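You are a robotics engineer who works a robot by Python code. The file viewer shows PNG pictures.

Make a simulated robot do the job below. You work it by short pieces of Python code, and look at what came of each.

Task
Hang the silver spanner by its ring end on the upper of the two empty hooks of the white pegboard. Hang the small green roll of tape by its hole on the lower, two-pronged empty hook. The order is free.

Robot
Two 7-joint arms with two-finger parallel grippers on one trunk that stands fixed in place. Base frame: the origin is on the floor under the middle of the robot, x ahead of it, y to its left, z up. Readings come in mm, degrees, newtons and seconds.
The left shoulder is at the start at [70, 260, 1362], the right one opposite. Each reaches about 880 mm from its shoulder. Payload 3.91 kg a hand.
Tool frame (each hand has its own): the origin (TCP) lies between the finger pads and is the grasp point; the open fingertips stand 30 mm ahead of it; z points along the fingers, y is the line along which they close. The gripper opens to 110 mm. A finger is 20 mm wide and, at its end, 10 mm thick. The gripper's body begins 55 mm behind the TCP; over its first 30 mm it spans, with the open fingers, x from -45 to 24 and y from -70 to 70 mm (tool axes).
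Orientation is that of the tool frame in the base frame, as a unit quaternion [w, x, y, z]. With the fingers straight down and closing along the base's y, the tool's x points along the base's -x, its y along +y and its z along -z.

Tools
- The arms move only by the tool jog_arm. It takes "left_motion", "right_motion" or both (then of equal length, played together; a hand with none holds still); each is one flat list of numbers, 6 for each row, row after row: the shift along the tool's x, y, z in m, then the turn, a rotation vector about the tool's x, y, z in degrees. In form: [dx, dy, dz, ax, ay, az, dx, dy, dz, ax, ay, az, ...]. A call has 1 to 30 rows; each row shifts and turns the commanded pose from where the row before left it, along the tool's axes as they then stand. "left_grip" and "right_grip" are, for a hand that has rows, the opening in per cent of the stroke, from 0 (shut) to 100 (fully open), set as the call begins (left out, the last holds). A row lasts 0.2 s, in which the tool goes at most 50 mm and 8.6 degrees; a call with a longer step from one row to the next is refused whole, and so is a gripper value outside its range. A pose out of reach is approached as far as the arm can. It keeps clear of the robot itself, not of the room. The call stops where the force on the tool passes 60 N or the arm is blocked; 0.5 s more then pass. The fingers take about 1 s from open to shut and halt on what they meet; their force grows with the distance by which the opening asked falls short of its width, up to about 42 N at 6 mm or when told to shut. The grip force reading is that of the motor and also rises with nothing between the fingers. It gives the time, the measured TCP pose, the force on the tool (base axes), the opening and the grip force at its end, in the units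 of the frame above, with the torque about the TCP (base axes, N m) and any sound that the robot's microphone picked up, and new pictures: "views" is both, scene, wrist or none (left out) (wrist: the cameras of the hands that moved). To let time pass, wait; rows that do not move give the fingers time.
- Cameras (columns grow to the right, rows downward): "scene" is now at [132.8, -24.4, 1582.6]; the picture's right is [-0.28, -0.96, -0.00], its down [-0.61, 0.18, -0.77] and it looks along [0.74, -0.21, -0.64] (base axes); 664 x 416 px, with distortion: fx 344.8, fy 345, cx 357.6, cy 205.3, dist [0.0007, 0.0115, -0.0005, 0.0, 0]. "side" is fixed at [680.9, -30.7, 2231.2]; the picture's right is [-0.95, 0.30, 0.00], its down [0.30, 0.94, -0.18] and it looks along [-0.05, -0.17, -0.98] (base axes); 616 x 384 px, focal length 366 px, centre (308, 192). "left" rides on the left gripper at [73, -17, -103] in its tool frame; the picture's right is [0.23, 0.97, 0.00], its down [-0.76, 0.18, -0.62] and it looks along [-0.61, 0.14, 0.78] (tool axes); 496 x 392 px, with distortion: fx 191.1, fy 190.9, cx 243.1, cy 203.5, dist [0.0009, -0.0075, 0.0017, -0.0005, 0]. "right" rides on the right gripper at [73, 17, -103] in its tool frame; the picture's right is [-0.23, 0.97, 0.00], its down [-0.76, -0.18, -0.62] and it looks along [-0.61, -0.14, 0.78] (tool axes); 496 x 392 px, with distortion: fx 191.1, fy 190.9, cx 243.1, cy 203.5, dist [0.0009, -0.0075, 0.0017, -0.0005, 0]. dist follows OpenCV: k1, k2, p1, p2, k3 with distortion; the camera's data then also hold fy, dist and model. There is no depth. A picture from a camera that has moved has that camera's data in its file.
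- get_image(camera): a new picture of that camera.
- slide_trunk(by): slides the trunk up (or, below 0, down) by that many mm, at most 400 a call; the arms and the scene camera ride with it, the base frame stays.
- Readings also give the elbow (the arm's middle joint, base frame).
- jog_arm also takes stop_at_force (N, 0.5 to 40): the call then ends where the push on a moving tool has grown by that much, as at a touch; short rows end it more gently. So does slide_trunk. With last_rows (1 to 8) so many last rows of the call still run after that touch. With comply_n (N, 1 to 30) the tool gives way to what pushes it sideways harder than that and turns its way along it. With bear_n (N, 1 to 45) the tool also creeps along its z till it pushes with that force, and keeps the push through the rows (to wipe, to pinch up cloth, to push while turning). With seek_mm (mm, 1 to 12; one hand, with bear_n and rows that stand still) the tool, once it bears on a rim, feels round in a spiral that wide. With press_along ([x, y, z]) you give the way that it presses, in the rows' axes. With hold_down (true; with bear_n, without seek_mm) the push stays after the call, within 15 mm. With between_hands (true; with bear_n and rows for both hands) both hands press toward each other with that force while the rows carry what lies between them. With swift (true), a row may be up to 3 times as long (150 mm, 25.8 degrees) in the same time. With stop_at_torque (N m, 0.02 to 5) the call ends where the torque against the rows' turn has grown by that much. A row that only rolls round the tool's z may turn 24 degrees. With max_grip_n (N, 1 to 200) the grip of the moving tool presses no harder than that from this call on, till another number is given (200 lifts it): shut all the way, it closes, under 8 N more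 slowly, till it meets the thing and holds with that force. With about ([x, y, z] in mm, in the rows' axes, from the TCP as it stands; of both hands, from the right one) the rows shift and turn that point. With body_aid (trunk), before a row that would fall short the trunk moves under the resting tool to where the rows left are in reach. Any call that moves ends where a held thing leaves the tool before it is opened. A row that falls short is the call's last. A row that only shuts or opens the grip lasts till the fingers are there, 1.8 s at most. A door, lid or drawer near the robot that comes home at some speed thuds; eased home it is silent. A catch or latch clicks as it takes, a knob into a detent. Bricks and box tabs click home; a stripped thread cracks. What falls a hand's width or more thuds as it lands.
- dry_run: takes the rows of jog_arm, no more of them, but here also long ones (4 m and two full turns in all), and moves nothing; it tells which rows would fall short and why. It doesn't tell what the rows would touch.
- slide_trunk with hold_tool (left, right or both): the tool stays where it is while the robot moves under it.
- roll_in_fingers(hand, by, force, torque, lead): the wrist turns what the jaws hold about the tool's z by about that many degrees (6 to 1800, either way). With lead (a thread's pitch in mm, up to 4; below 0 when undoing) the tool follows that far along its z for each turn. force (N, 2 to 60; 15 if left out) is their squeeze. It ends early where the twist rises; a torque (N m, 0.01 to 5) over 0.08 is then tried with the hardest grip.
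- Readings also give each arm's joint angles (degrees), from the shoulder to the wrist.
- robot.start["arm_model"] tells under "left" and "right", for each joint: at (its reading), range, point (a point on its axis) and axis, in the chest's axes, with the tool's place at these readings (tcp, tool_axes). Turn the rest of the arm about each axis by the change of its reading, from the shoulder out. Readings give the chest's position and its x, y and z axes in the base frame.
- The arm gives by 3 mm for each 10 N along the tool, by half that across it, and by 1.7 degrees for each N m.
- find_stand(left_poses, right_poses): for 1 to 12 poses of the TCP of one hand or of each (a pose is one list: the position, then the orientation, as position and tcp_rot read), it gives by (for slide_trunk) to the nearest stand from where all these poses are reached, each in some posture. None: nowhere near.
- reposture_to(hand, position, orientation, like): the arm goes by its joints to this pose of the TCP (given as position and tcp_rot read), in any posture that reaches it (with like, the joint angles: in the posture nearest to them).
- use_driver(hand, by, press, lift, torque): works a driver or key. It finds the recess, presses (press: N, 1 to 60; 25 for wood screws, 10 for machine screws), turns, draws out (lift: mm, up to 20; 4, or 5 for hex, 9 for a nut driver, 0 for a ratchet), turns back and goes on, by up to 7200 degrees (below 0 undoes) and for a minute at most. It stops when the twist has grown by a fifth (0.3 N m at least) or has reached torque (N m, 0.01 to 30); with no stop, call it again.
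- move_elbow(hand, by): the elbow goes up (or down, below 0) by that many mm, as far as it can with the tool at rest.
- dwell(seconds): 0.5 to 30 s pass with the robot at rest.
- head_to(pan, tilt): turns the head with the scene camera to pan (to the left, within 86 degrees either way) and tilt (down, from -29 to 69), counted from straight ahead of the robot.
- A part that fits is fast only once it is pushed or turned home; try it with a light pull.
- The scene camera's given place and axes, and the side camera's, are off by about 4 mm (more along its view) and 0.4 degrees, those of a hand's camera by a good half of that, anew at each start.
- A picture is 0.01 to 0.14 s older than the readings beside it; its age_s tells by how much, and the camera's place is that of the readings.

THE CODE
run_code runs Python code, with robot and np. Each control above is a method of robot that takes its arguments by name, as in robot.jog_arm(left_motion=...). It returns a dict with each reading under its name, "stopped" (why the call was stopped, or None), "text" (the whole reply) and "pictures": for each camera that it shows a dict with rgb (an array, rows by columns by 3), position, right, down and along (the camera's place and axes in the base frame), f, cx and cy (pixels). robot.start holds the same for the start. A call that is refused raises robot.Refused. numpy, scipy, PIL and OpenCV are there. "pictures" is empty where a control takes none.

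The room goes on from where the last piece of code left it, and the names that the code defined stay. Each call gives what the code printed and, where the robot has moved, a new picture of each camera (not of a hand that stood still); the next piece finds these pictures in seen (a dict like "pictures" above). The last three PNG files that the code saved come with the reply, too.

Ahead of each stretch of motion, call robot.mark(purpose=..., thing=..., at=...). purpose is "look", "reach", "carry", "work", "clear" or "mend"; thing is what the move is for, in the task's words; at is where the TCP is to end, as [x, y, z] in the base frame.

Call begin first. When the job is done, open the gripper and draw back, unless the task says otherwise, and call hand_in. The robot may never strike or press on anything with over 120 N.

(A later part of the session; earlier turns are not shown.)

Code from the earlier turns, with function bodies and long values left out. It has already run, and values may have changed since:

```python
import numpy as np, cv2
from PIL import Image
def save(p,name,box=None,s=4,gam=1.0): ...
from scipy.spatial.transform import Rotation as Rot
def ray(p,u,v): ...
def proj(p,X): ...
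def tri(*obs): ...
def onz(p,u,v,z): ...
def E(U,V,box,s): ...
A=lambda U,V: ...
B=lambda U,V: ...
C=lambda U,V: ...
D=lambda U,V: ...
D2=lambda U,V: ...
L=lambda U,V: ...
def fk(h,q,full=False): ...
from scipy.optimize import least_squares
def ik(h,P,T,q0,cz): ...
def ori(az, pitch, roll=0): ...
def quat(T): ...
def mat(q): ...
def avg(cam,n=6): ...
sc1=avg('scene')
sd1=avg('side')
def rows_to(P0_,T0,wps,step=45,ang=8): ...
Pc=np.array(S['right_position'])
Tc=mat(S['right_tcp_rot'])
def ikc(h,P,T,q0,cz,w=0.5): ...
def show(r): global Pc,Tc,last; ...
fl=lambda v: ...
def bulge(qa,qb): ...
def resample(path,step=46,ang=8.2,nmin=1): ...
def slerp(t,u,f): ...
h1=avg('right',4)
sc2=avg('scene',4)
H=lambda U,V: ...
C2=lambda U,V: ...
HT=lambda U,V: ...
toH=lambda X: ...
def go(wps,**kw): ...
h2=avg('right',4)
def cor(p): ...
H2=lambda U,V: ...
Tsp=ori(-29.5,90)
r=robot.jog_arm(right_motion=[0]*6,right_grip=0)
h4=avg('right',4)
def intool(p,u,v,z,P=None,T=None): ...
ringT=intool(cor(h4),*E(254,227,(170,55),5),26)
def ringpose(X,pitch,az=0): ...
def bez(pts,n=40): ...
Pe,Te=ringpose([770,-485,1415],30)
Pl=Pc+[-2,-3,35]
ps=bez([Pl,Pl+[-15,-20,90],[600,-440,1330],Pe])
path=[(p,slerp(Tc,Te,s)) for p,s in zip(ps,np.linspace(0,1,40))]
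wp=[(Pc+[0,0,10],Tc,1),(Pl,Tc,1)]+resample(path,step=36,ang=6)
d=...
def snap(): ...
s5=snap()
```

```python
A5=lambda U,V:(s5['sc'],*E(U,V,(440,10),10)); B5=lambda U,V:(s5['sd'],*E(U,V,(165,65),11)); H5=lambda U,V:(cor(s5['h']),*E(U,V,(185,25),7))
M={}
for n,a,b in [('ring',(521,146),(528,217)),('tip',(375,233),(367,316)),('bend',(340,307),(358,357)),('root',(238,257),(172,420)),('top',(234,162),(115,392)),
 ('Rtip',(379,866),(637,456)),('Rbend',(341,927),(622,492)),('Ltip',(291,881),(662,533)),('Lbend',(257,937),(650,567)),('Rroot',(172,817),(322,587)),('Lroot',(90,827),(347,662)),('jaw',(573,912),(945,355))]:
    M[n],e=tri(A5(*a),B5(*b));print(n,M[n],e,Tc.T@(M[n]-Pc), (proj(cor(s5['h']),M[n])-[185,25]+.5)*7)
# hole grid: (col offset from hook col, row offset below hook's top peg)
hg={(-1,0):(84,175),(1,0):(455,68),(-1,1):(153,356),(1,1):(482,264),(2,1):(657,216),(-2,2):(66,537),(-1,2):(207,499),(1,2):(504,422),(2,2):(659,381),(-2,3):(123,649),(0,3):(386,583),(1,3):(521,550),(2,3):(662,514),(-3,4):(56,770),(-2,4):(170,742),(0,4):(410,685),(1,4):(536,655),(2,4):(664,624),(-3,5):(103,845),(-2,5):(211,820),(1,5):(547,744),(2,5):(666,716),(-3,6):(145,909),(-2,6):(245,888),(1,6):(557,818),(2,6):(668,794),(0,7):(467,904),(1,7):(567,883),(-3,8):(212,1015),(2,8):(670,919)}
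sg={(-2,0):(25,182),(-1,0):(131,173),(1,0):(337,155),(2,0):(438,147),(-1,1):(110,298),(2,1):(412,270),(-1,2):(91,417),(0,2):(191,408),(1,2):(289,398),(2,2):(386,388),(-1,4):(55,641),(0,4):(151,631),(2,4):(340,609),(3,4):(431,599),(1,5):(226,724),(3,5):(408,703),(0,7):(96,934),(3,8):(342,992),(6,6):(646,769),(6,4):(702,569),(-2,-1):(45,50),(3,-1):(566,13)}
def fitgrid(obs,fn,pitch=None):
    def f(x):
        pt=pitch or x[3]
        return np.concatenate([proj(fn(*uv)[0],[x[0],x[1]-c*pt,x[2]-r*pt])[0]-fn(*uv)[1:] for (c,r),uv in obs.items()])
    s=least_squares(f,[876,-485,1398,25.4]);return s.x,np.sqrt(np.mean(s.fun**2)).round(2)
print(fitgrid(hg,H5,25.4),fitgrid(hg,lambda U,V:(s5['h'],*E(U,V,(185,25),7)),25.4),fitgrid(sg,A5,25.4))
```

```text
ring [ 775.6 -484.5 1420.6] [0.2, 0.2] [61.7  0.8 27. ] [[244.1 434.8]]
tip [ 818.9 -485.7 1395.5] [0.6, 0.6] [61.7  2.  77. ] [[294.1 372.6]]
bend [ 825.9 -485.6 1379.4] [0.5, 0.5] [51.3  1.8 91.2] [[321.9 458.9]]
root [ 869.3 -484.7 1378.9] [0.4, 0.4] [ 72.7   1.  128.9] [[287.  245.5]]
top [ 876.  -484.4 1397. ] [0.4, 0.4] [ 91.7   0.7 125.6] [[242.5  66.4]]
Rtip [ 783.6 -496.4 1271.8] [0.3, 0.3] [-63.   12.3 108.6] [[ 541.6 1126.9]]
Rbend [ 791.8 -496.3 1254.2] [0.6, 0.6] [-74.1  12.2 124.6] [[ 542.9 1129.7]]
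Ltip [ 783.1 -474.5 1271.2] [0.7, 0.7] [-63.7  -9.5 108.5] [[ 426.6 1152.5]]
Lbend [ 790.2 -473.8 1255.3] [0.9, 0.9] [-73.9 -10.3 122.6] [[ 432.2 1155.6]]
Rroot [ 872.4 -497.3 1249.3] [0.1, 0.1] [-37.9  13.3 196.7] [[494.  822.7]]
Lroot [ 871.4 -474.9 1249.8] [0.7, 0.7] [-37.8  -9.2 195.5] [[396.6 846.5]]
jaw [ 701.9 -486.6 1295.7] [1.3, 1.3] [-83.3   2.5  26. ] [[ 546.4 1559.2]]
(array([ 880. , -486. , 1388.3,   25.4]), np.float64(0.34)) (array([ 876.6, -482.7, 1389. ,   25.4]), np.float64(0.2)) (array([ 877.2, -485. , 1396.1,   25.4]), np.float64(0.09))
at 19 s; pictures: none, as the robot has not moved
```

```python
def holes(p,org,pitch=25.4,cols=range(-3,12),rws=range(-2,14),rad=3,thr=18):
    g=p['rgb'].astype(float).mean(2);out={}
    for c in cols:
        for r_ in rws:
            if c==0 and r_ in (0,1,5,6):continue
            X=np.array([org[0],org[1]-c*pitch,org[2]-r_*pitch])
            if (X-p['position'])@p['along']<30: continue
            u,v=proj(p,X)[0]
            sp=min(np.linalg.norm(proj(p,X+d)[0]-[u,v]) for d in ([0,pitch,0],[0,0,pitch]))
            if sp<6.5: continue
            w=int(max(3,min(sp*0.4,9)));iu,iv=int(round(u)),int(round(v))
            if not(w<=iu<g.shape[1]-w and w<=iv<g.shape[0]-w):continue
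            a=g[iv-w:iv+w+1,iu-w:iu+w+1];bd=np.r_[a[0],a[-1],a[:,0],a[:,-1]];bg=np.median(bd)
            dd=bg-a
            if dd.max()<0.3*bg or bg<70 or np.abs(bd-bg).max()>0.3*dd.max():continue
            m=np.clip(dd-0.3*dd.max(),0,None);yy,xx=np.mgrid[-w:w+1,-w:w+1]
            out[(c,r_)]=(iu+(m*xx).sum()/m.sum(),iv+(m*yy).sum()/m.sum())
    return out
def adj(p,x):
    q=dict(p);Rm=np.stack([p['right'],p['down'],p['along']],1)
    q['position']=p['position']+Rm@x[:3];Rn=Rm@Rot.from_rotvec(np.radians(x[3:6])).as_matrix()
    q['right'],q['down'],q['along']=Rn.T;return q
OBS=[] # (camkey,pic,uv,kind,key,sigma,snap)
def add(ck,o,kind,key,sig=.4,sn=None): OBS.append((ck,o[0],np.array(o[1:],float),kind,key,sig,sn))
GR=[('h',s5['h'],holes(s5['h'],[876.6,-482.7,1389])),('sc',s5['sc'],holes(s5['sc'],[877.2,-485,1396.1]))]
print([len(g[2]) for g in GR])
W={}
for n,a,b in [('tip',(375,233),(367,316)),('bend',(340,307),(358,357)),('root',(238,257),(172,420)),('Rtip',(379,866),(637,456)),('Rbend',(341,927),(622,492)),('Ltip',(291,881),(662,533)),('Lbend',(257,937),(650,567)),('Rroot',(172,817),(322,587)),('Lroot',(90,827),(347,662))]:
    add('sc',A5(*a),'w',n);add('sd',B5(*b),'w',n);W[n]=M[n]
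add('sd',B5(115,392),'g',(0,0),.5)
for n,os_,X in [('r0',[('h',H(331,184)),('sc',C2(380,333)),('sd',D(211,187))],[625,-165,968]),('j0',[('h',H(515,897)),('sc',C2(257,846)),('sd',D(627,256))],[499,-101,967]),('tape',[('h',HT(188,400)),('sc',C(180,187)),('sd',D2(343,296))],[691,180,980])]:
    W[n]=np.array(X,float)
    for ck,o in os_: add(ck,o,'w',n,.5)
W['ring']=ringT;W['jaw']=np.array([-90,0,26.])
add('sc',A5(521,146),'t','ring',.5,s5);add('sd',B5(528,217),'t','ring',.6,s5);add('h',H5(252,524),'t','ring',.4,s5)
add('sc',A5(573,912),'t','jaw',.6,s5);add('sd',B5(945,355),'t','jaw',.8,s5)
s1=dict(P=np.array([574.4,-142.3,1069.4]),T=mat([0.001,0.972,-0.236,0.001]))
for v,uv in [((10,-16.5,30),(292,695)),((10,16.5,30),(548,642)),((-10,-16.5,30),(335,820))]: add('h',H(*uv),'f',v,1.0,s1)
def bundle():
    global CAL,W,ORG
    names=list(W)
    def unpack(x): return {k:x[6*i:6*i+6] for i,k in enumerate(['h','sc','sd'])},x[18:23],{n:x[23+3*i:26+3*i] for i,n in enumerate(names)}
    def gp(o,ks):
        ks=np.array(ks,float).reshape(-1,2);return np.c_[o[0]+ks[:,0]*o[3]*np.radians(o[4]),o[1]-ks[:,0]*o[3],o[2]-ks[:,1]*o[3]]
    def f(x):
        cal,o,w=unpack(x);res=[]
        for ck,p,uv,kind,key,sig,sn in OBS:
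            X={'w':lambda:w[key],'g':lambda:gp(o,key)[0],'t':lambda:sn['P']+sn['T']@w[key],'f':lambda:sn['P']+sn['T']@np.array(key)}[kind]()
            res.append((proj(adj(p,cal[ck]),X)[0]-uv)/sig)
        for ck,p,hs in GR:
            res.append(((proj(adj(p,cal[ck]),gp(o,list(hs)))-np.array(list(hs.values())))/.4).ravel())
        res+=[cal['h']/[2.2,2.2,3,.25,.25,.25],cal['sc']/[4,4,6,.4,.4,.4],cal['sd']/[4,4,6,.4,.4,.4],[(o[3]-25.4)/.3,o[4]/1,(w['ring'][2]-26)/1,(w['jaw'][2]-26.5)/1,(w['r0'][2]-966)/2,(w['j0'][2]-965)/2]]
        return np.concatenate(res)
    x0=np.r_[np.zeros(18),877,-484,1390,25.4,0,np.concatenate([W[n] for n in names])]
    s=least_squares(f,x0,loss='soft_l1',f_scale=2,x_scale='jac',max_nfev=30)
    CAL,ORG,W=unpack(s.x)
    with np.printoptions(precision=2): print(CAL,ORG)
    for n in W: print(n,W[n])
    print(s.fun[:2*len(OBS)],np.sqrt(np.mean(s.fun[2*len(OBS):-24]**2)),s.fun[-24:])
bundle()
```

```text
[109, 146]
{'h': array([ 1.04, -1.88, -3.32, -0.26,  0.3 ,  0.16]), 'sc': array([ 0.7 , -0.38,  0.02, -0.3 , -0.03,  0.14]), 'sd': array([ 0.57, -0.18, -3.53, -0.2 ,  0.09,  0.23])} [ 875.9  -485.81 1391.47   25.46   -0.11]
tip [ 817.9 -486.4 1390.9]
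bend [ 824.9 -486.2 1374.8]
root [ 868.5 -485.7 1374.2]
Rtip [ 782.  -496.3 1267.4]
Rbend [ 790.3 -496.2 1249.6]
Ltip [ 781.7 -474.4 1266.7]
Lbend [ 788.8 -473.6 1250.7]
Rroot [ 871.5 -497.9 1244.1]
Lroot [ 870.6 -475.3 1244.6]
r0 [ 625.9 -165.8  967. ]
j0 [496.2 -99.9 966. ]
tape [692.8 185.1 977.7]
ring [57.5  1.8 27.1]
jaw [-87.7   1.7  26.5]
[ 0.3 -0.1 -0.1  0.4  0.2 -0.  -0.1  0.3 -0.7  0.1  0.1 -0.8 -0.2  0.   0.  -0.3  0.1 -0.  -0.   0.1  0.1 -0.  -0.   0.1  0.2 -0.  -0.   0.3 -0.4
  0.1  0.1 -0.4  0.1 -0.  -0.   0.2 -0.3  0.2 -0.1 -0.1  0.2  0.3  0.3  0.4 -0.  -0.1  0.   0.2 -0.1  0.1  0.3 -0.1 -0.4 -0.6  0.  -0.1  0.5 -0.3
  0.3 -0.9 -0.2  0.1  0.2 -0.  -0.2  0.5  0.4  0.  -0.5 -0.1  0.5 -0.4] 0.458451139521446 [ 0.5 -0.9 -1.1 -1.1  1.2  0.6  0.2 -0.1  0.  -0.7 -0.1  0.3  0.1 -0.  -0.6 -0.5  0.2  0.6  0.2 -0.1  1.1 -0.   0.5  0.5]
at 19 s; pictures: none, as the robot has not moved
```

```python
ringT=np.array([57.3,1.2,27.])
Pe,Te=ringpose(W['tip']+13*np.array([-np.cos(np.radians(55)),0,np.sin(np.radians(55))]),48)
robot.mark(purpose='carry',thing='silver spanner',at=fl(Pe))
go([(Pe,Te,5)])
s6=snap()
def cal(s): return {k:adj(s[k],CAL[k]) for k in ('h','sc','sd')}
def over(p,name,box,s,lines=(),gam=1,stretch=True):
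    im=p['rgb'][box[1]:box[3],box[0]:box[2]].astype(np.float32)
    if stretch:
        a,b=np.percentile(im,[.5,99.7]);im=np.clip((im-a)/(b-a),0,1)*255
    im=np.clip(cv2.resize(im,None,fx=s,fy=s,interpolation=cv2.INTER_CUBIC),0,255)
    im=(255*(im/255)**gam).astype(np.uint8)
    for pts,col in lines:
        for u in (proj(p,pts)-box[:2]+.5)*s-.5: cv2.circle(im,(int(round(u[0])),int(round(u[1]))),2,col,-1)
    Image.fromarray(im).save(name)
def ringpts(s,r=6.5):
    a=np.linspace(0,2*np.pi,12,endpoint=False);return s['P']+(ringT+np.c_[r*np.cos(a),r*np.sin(a),0*a])@s['T'].T
def view3(s,lines=None,hb=(185,40,265,140),scb=(440,10,520,120),sdb=(165,65,265,135)):
    c=cal(s)
    if lines is None: lines=[(np.array([W[n] for n in ('tip','bend','root','Rtip','Ltip','Rbend','Lbend')]),(255,0,0)),(ringpts(s),(0,255,0))]
    k=lambda b:int(1000/max(b[2]-b[0],b[3]-b[1]))
    over(c['h'],'a.png',hb,k(hb),lines);over(c['sc'],'b.png',scb,k(scb),lines);over(c['sd'],'c.png',sdb,k(sdb),lines,.8)
view3(s6);print(Pc+Tc@ringT)
```

```text
stopped None t 20.2
  right_position [749.8, -485.7, 1383.2]
  right_tcp_rot [0.0, 0.933, 0.001, 0.36]
  right_contact_force [-0.2, -0.8, -1.9]
  right_torque [0.0, 0.0, 0.0]
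  right_gripper_width 12.2
  right_grip_force 41.9
  right_joint angles [125.7, 37.9, -126.1, 54.1, -53.1, 17.8, -66.3]
  chest position [-0.2, -0.8, 1361.6]
[ 810.4 -486.8 1401.7]
at 20 s; pictures: scene, right, side, a.png, b.png, c.png
```

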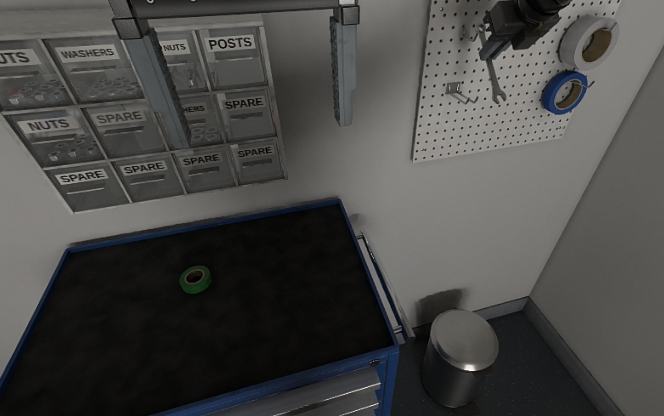

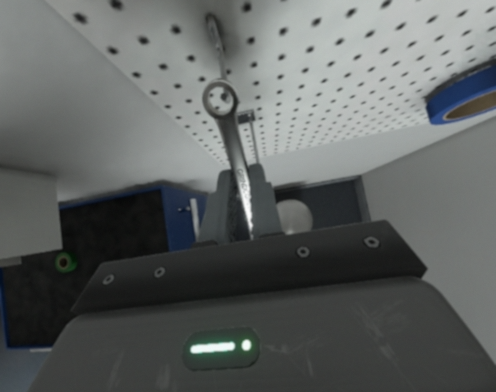

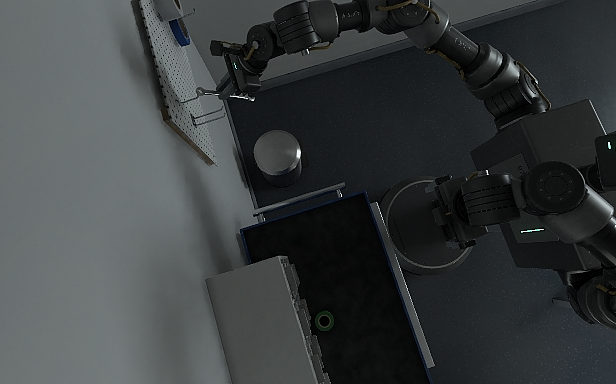

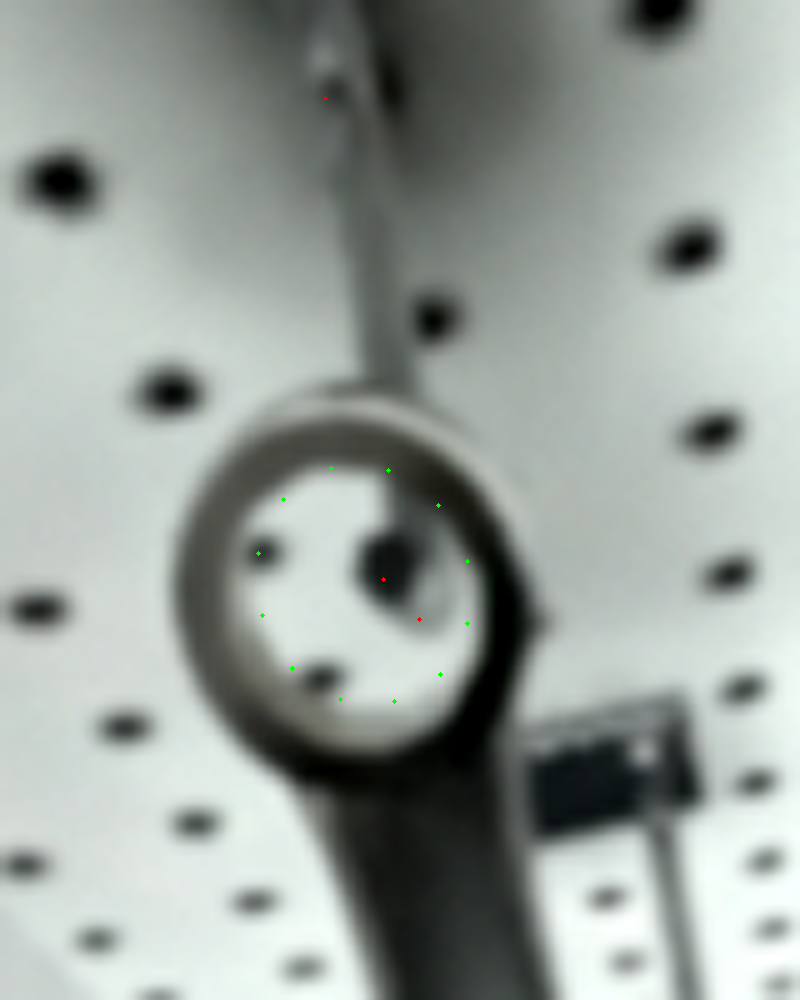

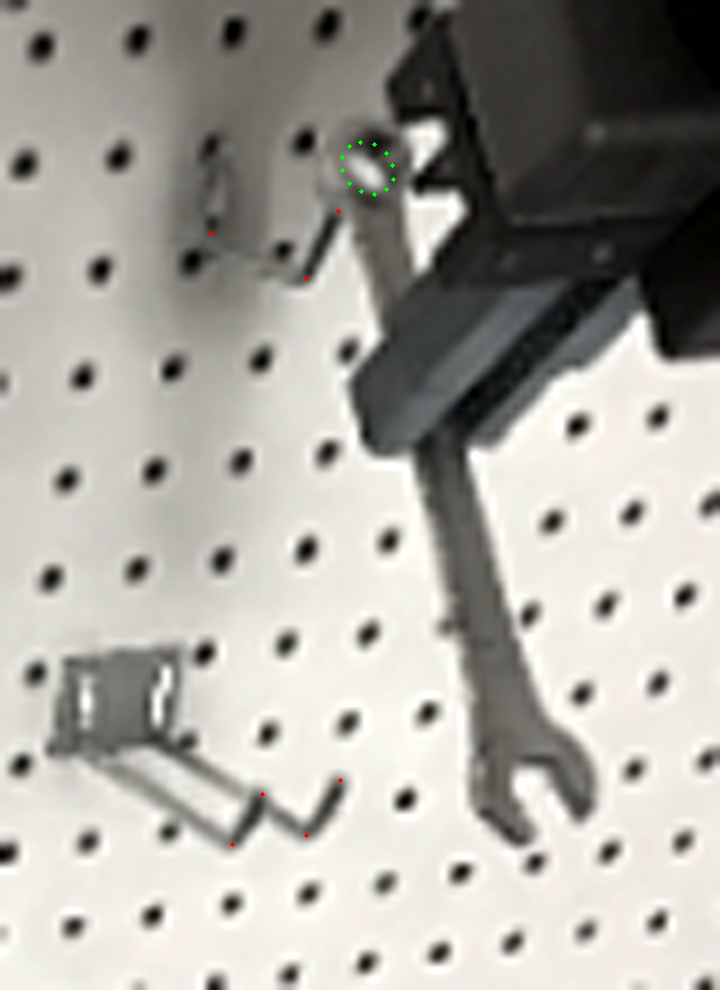

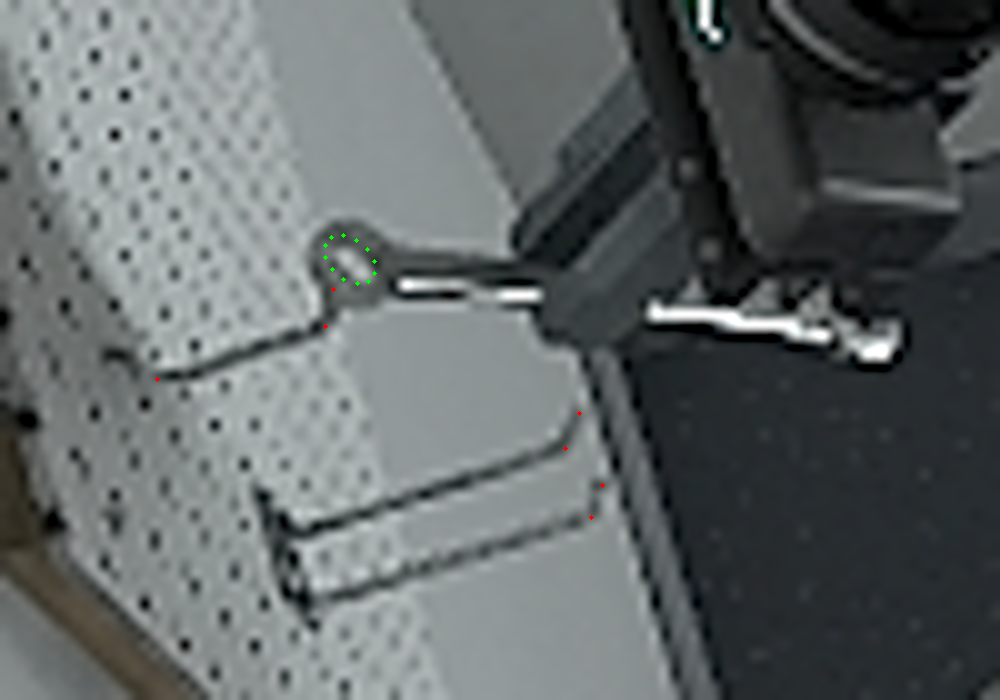

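```python
y=-486.7
wp=[(*ringpose([818.3,y,1391.3],48),4),(*ringpose([823.3,y,1380],46),4),(*ringpose([826,y,1376.2],38),3),(*ringpose([830,y,1374.8],31),3)]
robot.mark(purpose='carry',thing='silver spanner',at=fl(wp[-1][0]))
go(wp,stop_at_force=5)
s7=snap();view3(s7,hb=(185,70,295,220));print(Pc+Tc@ringT)
```

```text
stopped None t 24.0
  right_position [778.7, -485.7, 1340.5]
  right_tcp_rot [-0.001, 0.87, -0.001, 0.494]
  right_contact_force [-0.3, -0.3, -1.6]
  right_torque [-0.02, 0.0, -0.01]
  right_gripper_width 12.2
  right_grip_force 41.9
  right_joint angles [117.8, 48.3, -120.3, 69.1, -32.8, -2.8, -64.4]
  chest position [0.2, -0.7, 1361.6]
[ 831.2 -487.  1375.9]
at 24 s; pictures: scene, right, side, a.png, b.png, c.png
```

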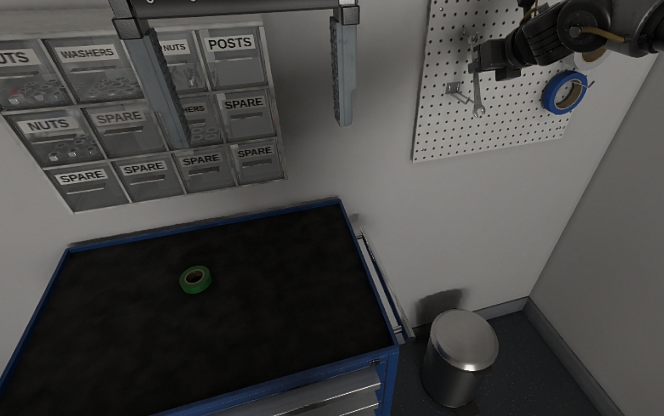

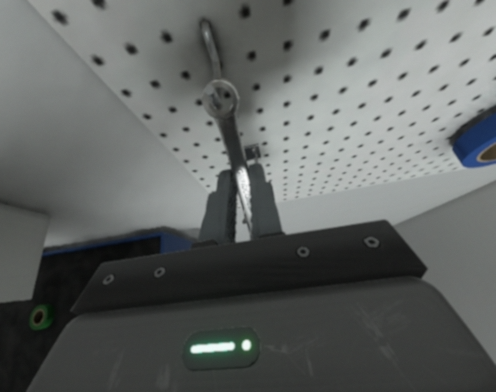

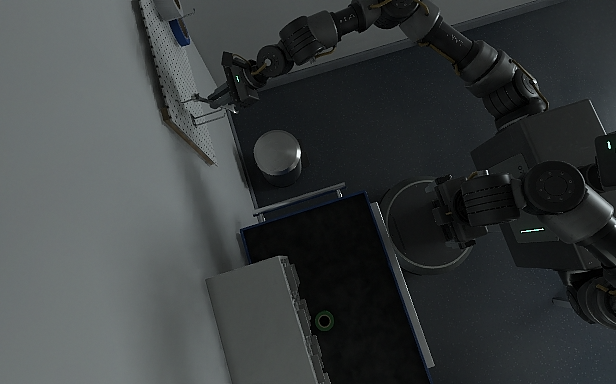

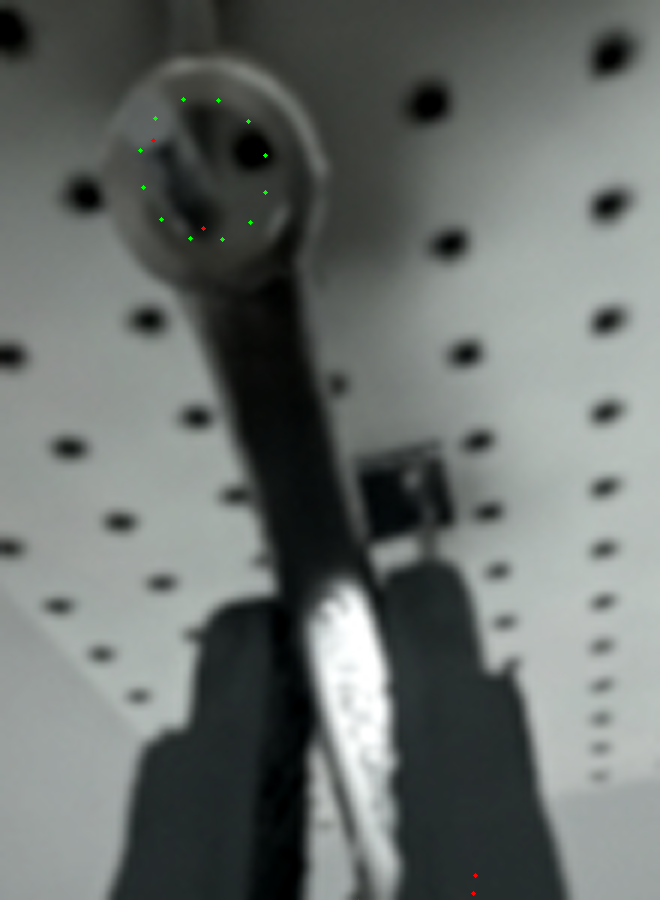

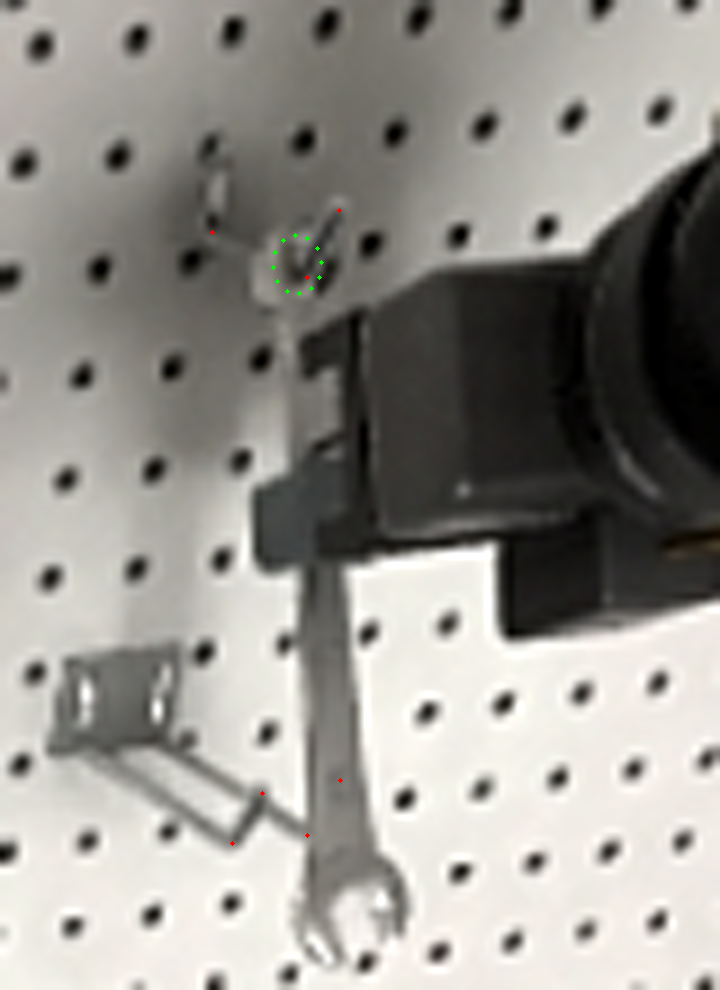

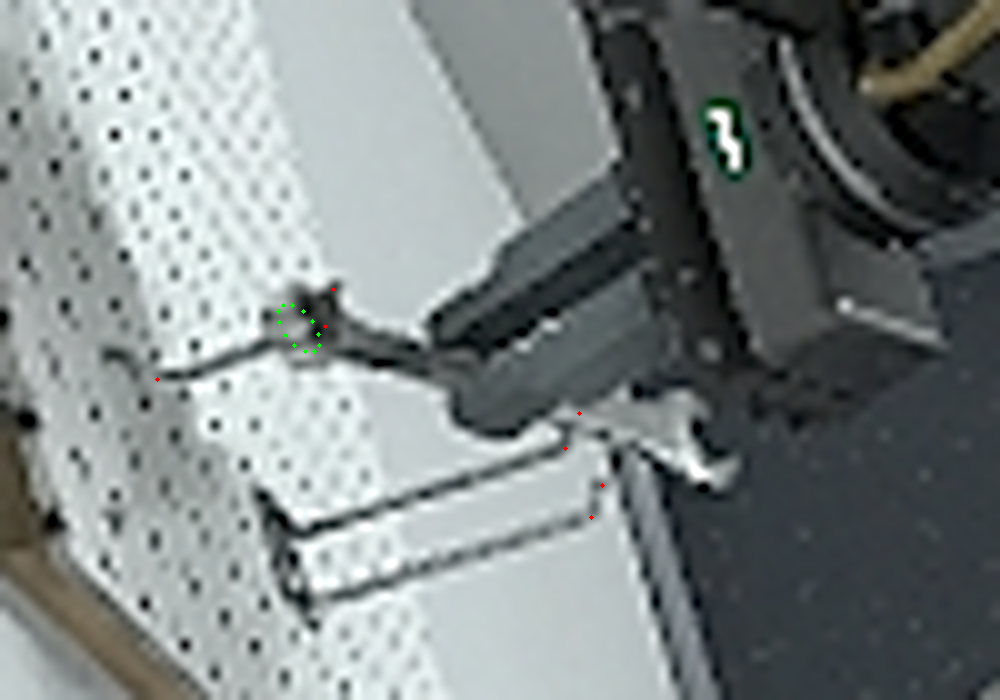

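```python
c7=cal(s7);c6=cal(s6)
A7=lambda U,V:(c7['sc'],*E(U,V,(440,10),9)); B7=lambda U,V:(c7['sd'],*E(U,V,(165,65),10)); A6=lambda U,V:(c6['sc'],*E(U,V,(440,10),9))
X,e=tri(A7(348,886),B7(697,432));print(X,e,Tc.T@(X-Pc))
for a,b in [((300,600),(348,595)),((304,720),(358,715)),((306,800),(369,795)),((307,850),(377,840))]:
    p,q=intool(*A7(*a),28.5),intool(*A7(*b),25.5);print(p,q,Pc+Tc@(p+q)/2)
for a,b in [((420,500),(474,490)),((445,620),(503,605)),((465,710),(535,695))]:
    print(intool(*A6(*a),28.5,s6['P'],s6['T']),intool(*A6(*b),25.5,s6['P'],s6['T']))
# width profile from the close hand picture on the mat
p=adj(h2,CAL['h'])
for a,b in [((168,105),(275,60)),((290,335),(380,305)),((410,555),(482,525)),((520,760),(585,735)),((545,820),(618,795)),((558,860),(637,830))]:
    u,v=onz(p,*E(*a,(30,0),4),965),onz(p,*E(*b,(30,0),4),963);print((u+v)/2,abs((u-v)@Tsp[:,1]).round(1))
```

```text
[ 753.6 -486.4 1253.2] [1.3, 1.3] [-87.8   1.   23.2]
[-18.9  -4.1  28.5] [-19.4   7.1  25.5] [ 792.1 -487.1 1310.2]
[-47.   -5.6  28.5] [-47.7   7.3  25.5] [ 777.6 -486.4 1286. ]
[-65.9  -6.8  28.5] [-66.9   8.7  25.5] [ 767.9 -486.4 1269.7]
[-77.8  -7.6  28.5] [-77.8   9.9  25.5] [ 762.  -486.6 1259.9]
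[-22.9  -6.9  28.5] [-23.5   4.9  25.5]
[-51.8  -8.8  28.5] [-51.3   4.3  25.5]
[-73.3  -9.8  28.5] [-73.2   6.1  25.5]
[ 694.8 -140.7  964. ] 14.7
[ 672.6 -127.3  964. ] 13.6
[ 644.8 -111.3  964. ] 13.3
[607.8 -90.1 964. ] 14.3
[594.4 -82.  964. ] 16.9
[585.5 -76.  964. ] 19.6
at 24 s; pictures: none, as the robot has not moved
```

```python
y=-486.1
wp=[(*ringpose([829,y,1373],24),3),(*ringpose([829,y,1372.3],16),4),(*ringpose([833,y,1372],7),3),(*ringpose([850,y,1371.2],1.5),5)]
robot.mark(purpose='carry',thing='silver spanner',at=fl(wp[-1][0]))
go(wp,stop_at_force=5)
s8=snap();view3(s8,hb=(175,30,295,220));print(Pc+Tc@ringT)
```

```text
stopped stopped in row 9 (right hand): the force on the tool changed by as much as was asked; the commanded pose now lies on the row's line, as far along as the tool got t 26.4
  right_position [786.3, -485.4, 1326.9]
  right_tcp_rot [-0.001, 0.794, -0.001, 0.608]
  right_contact_force [0.6, 0.2, 3.1]
  right_torque [-0.06, -0.16, 0.03]
  right_gripper_width 12.2
  right_grip_force 41.9
  right_joint angles [109.7, 53.9, -118.5, 76.4, -11.1, -15.5, -70.2]
  chest position [-0.5, 0.0, 1361.6]
[ 827.3 -486.8 1375.2]
at 26 s; pictures: scene, right, side, a.png, b.png, c.png
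```

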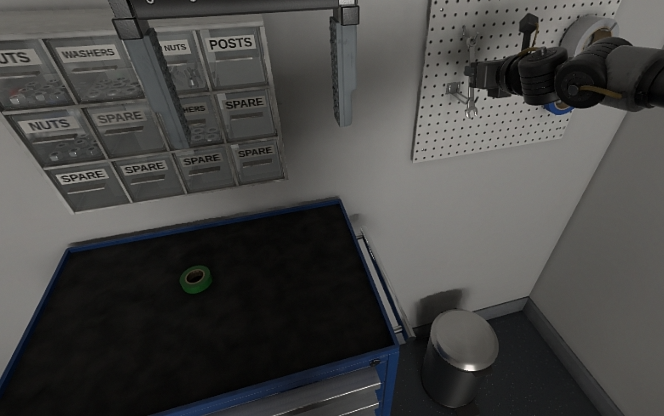

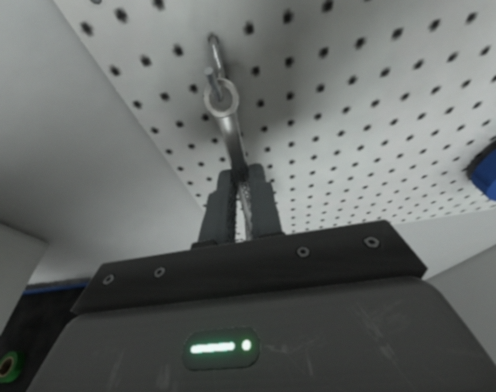

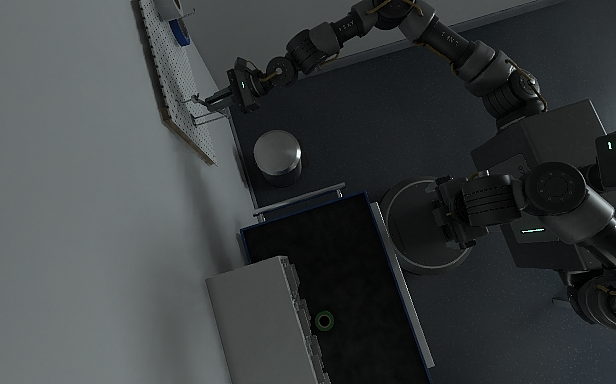

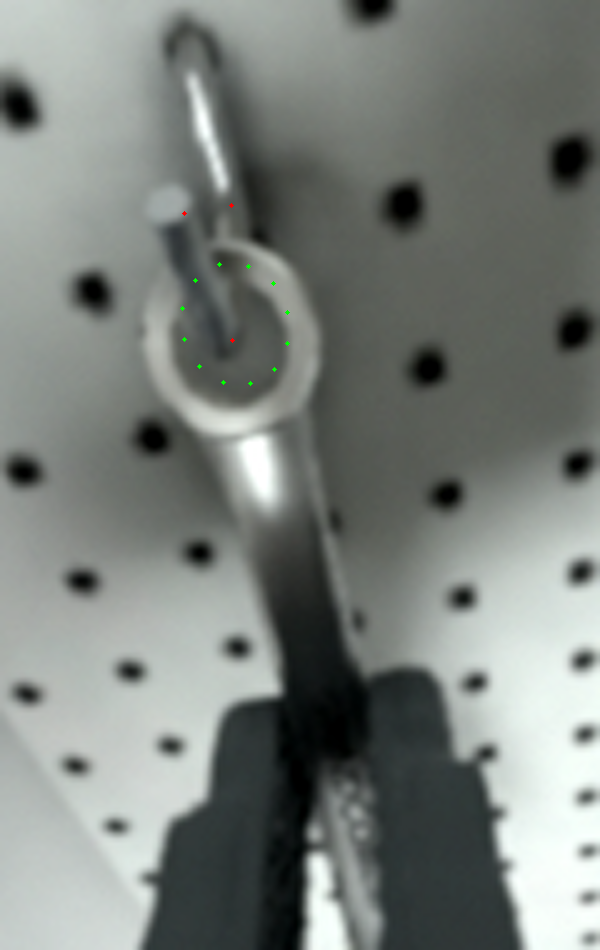

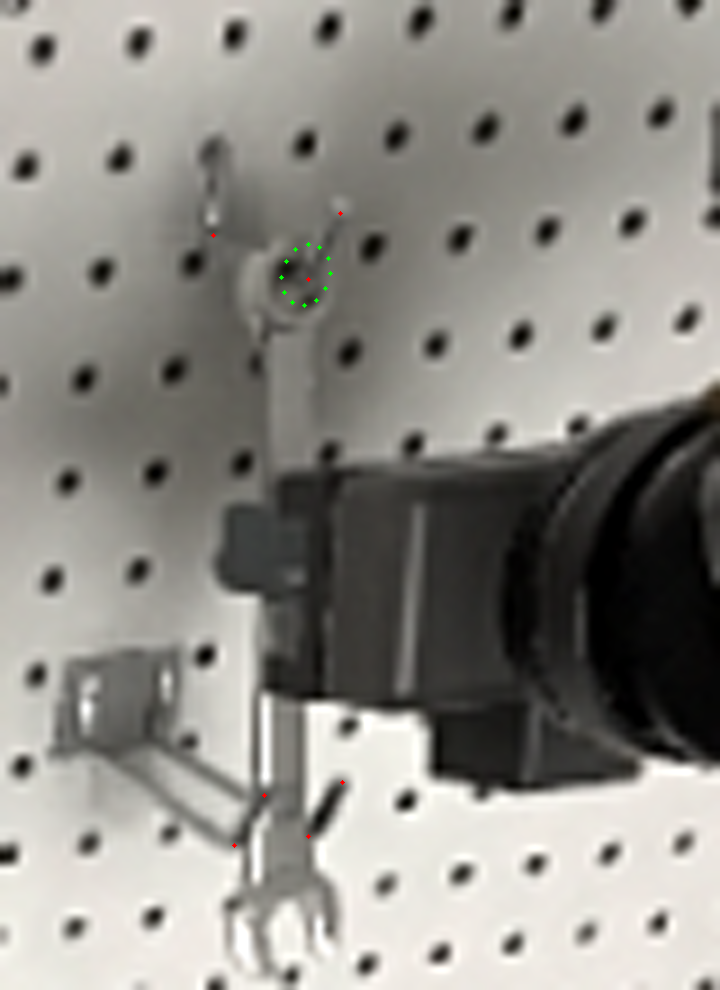

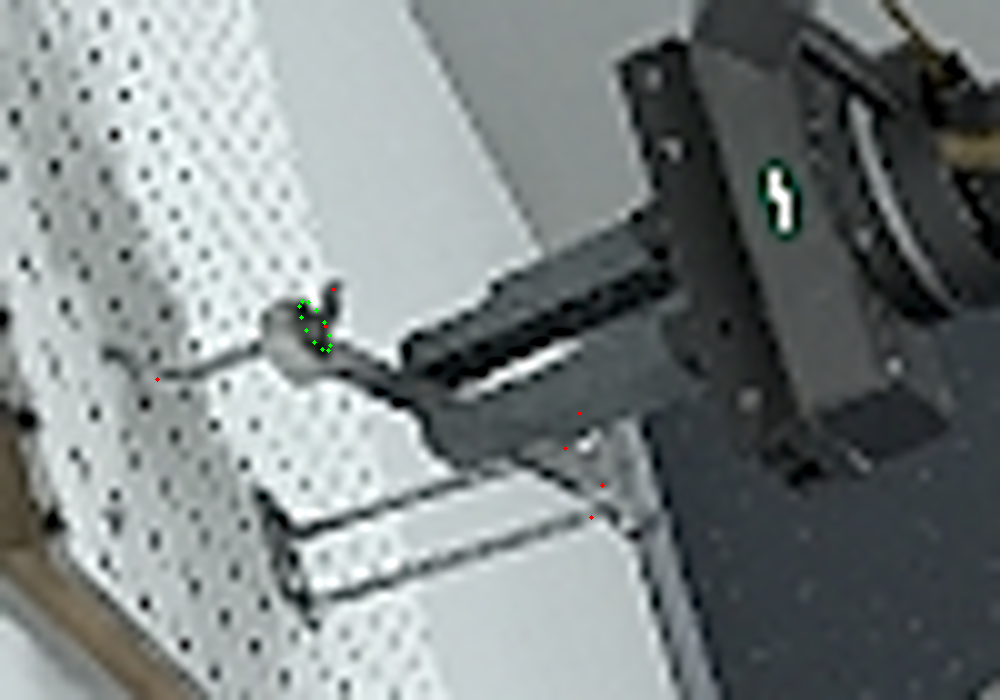

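```python
c8=cal(s8)
def ony(p,u,v,y):
    o,r=ray(p,u,v);return o+r*(y-o[1])/r[1]
A8=lambda U,V:(c8['sc'],*E(U,V,(440,10),9)); B8=lambda U,V:(c8['sd'],*E(U,V,(165,65),10)); H8=lambda U,V:(c8['h'],*E(U,V,(175,30),5))
X,e=tri(A8(288,286),B8(300,340),H8(232,331));print('ring',X,e,Tc.T@(X-Pc))
X=ony(*A8(285,897),-486);print('jaw',X,Tc.T@(X-Pc))
print(last['text'])
over(c8['sc'],'a.png',(455,80,490,125),22)
over(c8['sd'],'b.png',(200,95,240,130),25)
over(c8['sc'],'c.png',(455,20,490,80),16)
```

```text
ring [ 832.3 -485.7 1372.1] [0.6, 0.2, 0.5] [55.6  0.1 32.6]
jaw [ 780.2 -486.  1238.9] [-86.6   0.8  17. ]
time: 26.4
left_position: [384.5, -25.2, 1484.6]
left_tcp_rot: [0.0, 0.0, 1.0, -0.001]
left_contact_force: [-0.1, -0.1, -0.2]
left_torque: [0.01, 0.04, -0.02]
left_gripper_width: 110.0
left_grip_force: 0.2
left_joint angles: [160.4, -5.9, -116.5, 86.2, -56.1, 72.0, -172.1]
left_elbow: [208.9, 195.0, 1708.1]
right_position: [786.3, -485.4, 1326.9]
right_tcp_rot: [-0.001, 0.794, -0.001, 0.608]
right_contact_force: [0.6, 0.2, 3.1]
right_torque: [-0.06, -0.16, 0.03]
right_gripper_width: 12.2
right_grip_force: 41.9
right_joint angles: [109.7, 53.9, -118.5, 76.4, -11.1, -15.5, -70.2]
right_elbow: [305.4, -550.8, 1429.6]
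right joints allow a turn about the tool's z of: [360.0, -110.0]
trunk travel left (down, up): [-872.0, 68.0]
chest position: [-0.5, 0.0, 1361.6]
chest axes: [[1.0, 0.0001, 0.0003], [-0.0001, 1.0, -0.0002], [-0.0003, 0.0002, 1.0]]
head pan, tilt: [-16.2, 39.8]
stopped in row 9 (right hand): the force on the tool changed by as much as was asked; the commanded pose now lies on the row's line, as far along as the tool got
at 26 s; pictures: a.png, b.png, c.png
```

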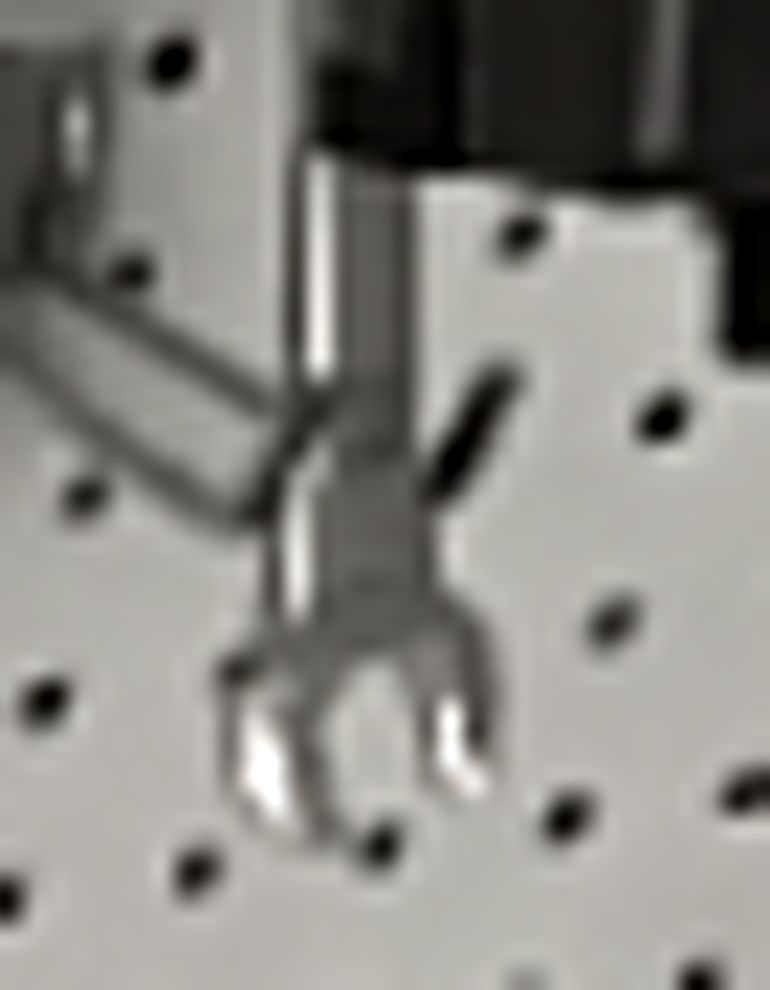

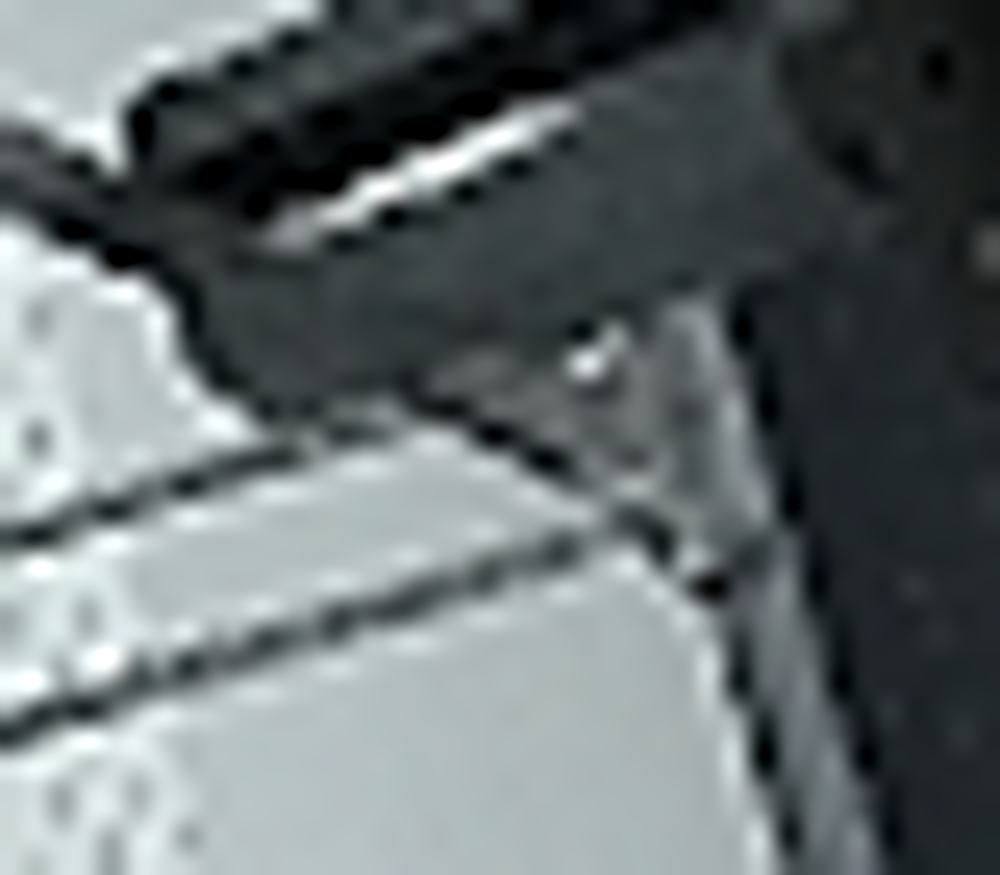

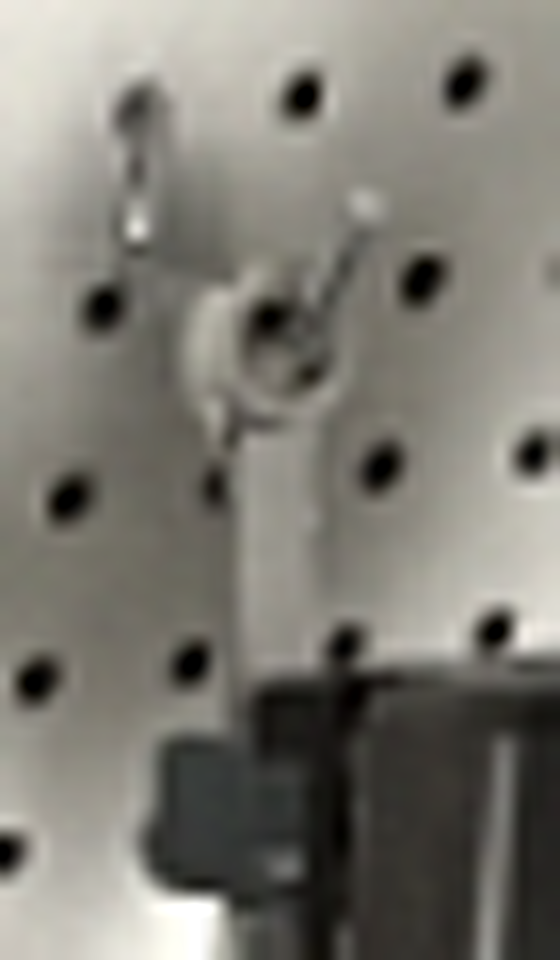

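```python
r=robot.dwell(seconds=1);show(r)
r=robot.get_image(camera='right');print(r['text'][:300])
```

```text
stopped None t 27.4
  right_position [786.3, -485.4, 1326.9]
  right_tcp_rot [-0.001, 0.794, -0.001, 0.608]
  right_contact_force [0.7, 0.4, 3.8]
  right_torque [-0.09, -0.14, 0.03]
  right_gripper_width 12.2
  right_grip_force 42.3
  right_joint angles [109.7, 53.9, -118.5, 76.4, -11.1, -15.5, -70.2]
  chest position [-0.5, -0.2, 1361.6]
taken
at 27 s; pictures: scene, side
```

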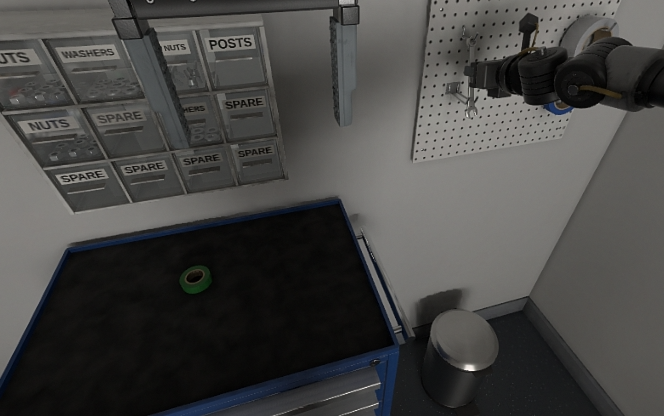

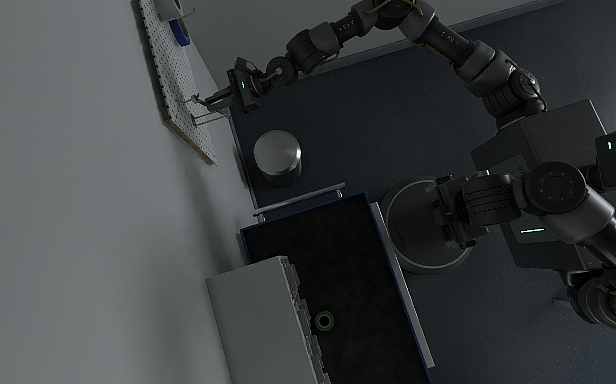

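```python
from scipy.ndimage import map_coordinates
def prof(p,xs,zf,ys):
    g=p['rgb'].astype(float).mean(2);out=[]
    for x in xs:
        uv=proj(p,np.c_[np.full_like(ys,x),ys,np.full_like(ys,zf(x))]);out.append(map_coordinates(g,uv.T[::-1],order=3))
    return np.mean(out,0)
zf=lambda x:1250.2-(x-789.5)*0.072
ys=np.arange(-508,-463,0.5)
def fit2(v,ys,c0):
    def f(a): return a[0]+a[1]*(ys+485)-sum(a[2+3*i]*np.exp(-.5*((ys-a[3+3*i])/a[4+3*i])**2) for i in range(len(c0)))-v
    return least_squares(f,[v.max(),0]+sum([[40,c,2] for c in c0],[])).x
with np.printoptions(precision=2):
  for n,p in [('sd1',adj(sd1,CAL['sd'])),('sd5',cal(s5)['sd']),('sd6',c6['sd']),('sc1',adj(sc1,CAL['sc'])),('sc6',c6['sc'])]:
    print(n,fit2(prof(p,np.arange(800,855,1.),zf,ys),ys,[-497,-474.5]))
    print('   upper',fit2(prof(p,np.arange(832,860,1.),lambda x:1375.3-(x-825)*.04,ys),ys,[-486]))
  y2=np.arange(-506,-488,.5)
  for n,p in [('h5',cal(s5)['h']),('h6',c6['h'])]: print(n,fit2(prof(p,np.arange(840,865,1.),zf,y2),y2,[-497]))
# rectified view of spanner on mat
p=adj(h2,CAL['h']);rc=np.array([703.3,-145.5,964.5])
rr,ww=np.meshgrid(np.arange(0,170,.15),np.arange(-20,20,.15))
X=rc-rr[...,None]*ori(-30.2,90)[:,0]+ww[...,None]*ori(-30.2,90)[:,1]
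uv=proj(p,X.reshape(-1,3)).reshape(*rr.shape,2).astype(np.float32)
im1=cv2.remap(p['rgb'],uv[...,0],uv[...,1],cv2.INTER_CUBIC)
p=adj(h1,CAL['h']);X=np.array([625.9,-165.8,965.5])-rr[...,None]*ori(-27,90)[:,0]+ww[...,None]*ori(-27,90)[:,1]
uv=proj(p,X.reshape(-1,3)).reshape(*rr.shape,2).astype(np.float32)
im2=cv2.remap(p['rgb'],uv[...,0],uv[...,1],cv2.INTER_CUBIC)
p=adj(sc2,CAL['sc']);uv=proj(p,X.reshape(-1,3)).reshape(*rr.shape,2).astype(np.float32)
im3=cv2.remap(p['rgb'],uv[...,0],uv[...,1],cv2.INTER_CUBIC)
Image.fromarray(np.vstack([im1,im2,im3])).save('a.png')
for r_ in (57,100,110,120,125,130,135,138,141):
    o=[]
    for im in (im1,im2,im3):
        v=(im[:,int(r_/.15)].astype(float).mean(1)/255)**2.2;m=np.median(v[110:160]);o.append(round((v>(m+v.min())/2).sum()*.15,1))
    print(r_,o)
```

```text
sd1 [ 112.57    0.03   67.89 -496.22    1.58   59.67 -474.53    1.76]
   upper [ 122.62   -0.02   81.22 -485.29    1.5 ]
sd5 [ 112.79    0.02   74.23 -496.25    1.56   64.08 -474.66    1.74]
   upper [ 119.42   -0.07   83.12 -485.32    1.47]
sd6 [ 112.9     0.02   76.92 -496.25    1.55   61.02 -474.56    1.75]
   upper [ 121.32   -0.07   89.62 -485.3     1.46]
sc1 [ 135.88   -0.28   53.16 -495.82    3.34   37.27 -474.71    2.83]
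   upper [ 110.47   -0.67   22.32 -492.21    7.67]
sc6 [ 134.66   -0.28   59.38 -496.26    3.35   43.9  -475.      3.  ]
   upper [  77.17   -1.06   21.18 -492.84    4.45]
h5 [ 150.78   -0.51   50.61 -496.58    1.73]
h6 [ 151.08   -1.25   60.74 -497.91    1.66]
57 [np.float64(12.3), np.float64(13.8), np.float64(12.8)]
100 [np.float64(12.6), np.float64(14.6), np.float64(13.2)]
110 [np.float64(14.1), np.float64(13.2), np.float64(14.4)]
120 [np.float64(15.8), np.float64(15.9), np.float64(12.0)]
125 [np.float64(18.9), np.float64(16.2), np.float64(14.6)]
130 [np.float64(15.4), np.float64(17.0), np.float64(15.6)]
135 [np.float64(18.9), np.float64(21.2), np.float64(15.6)]
138 [np.float64(19.0), np.float64(22.8), np.float64(16.8)]
141 [np.float64(17.4), np.float64(25.3), np.float64(21.9)]
at 27 s; pictures: a.png
```

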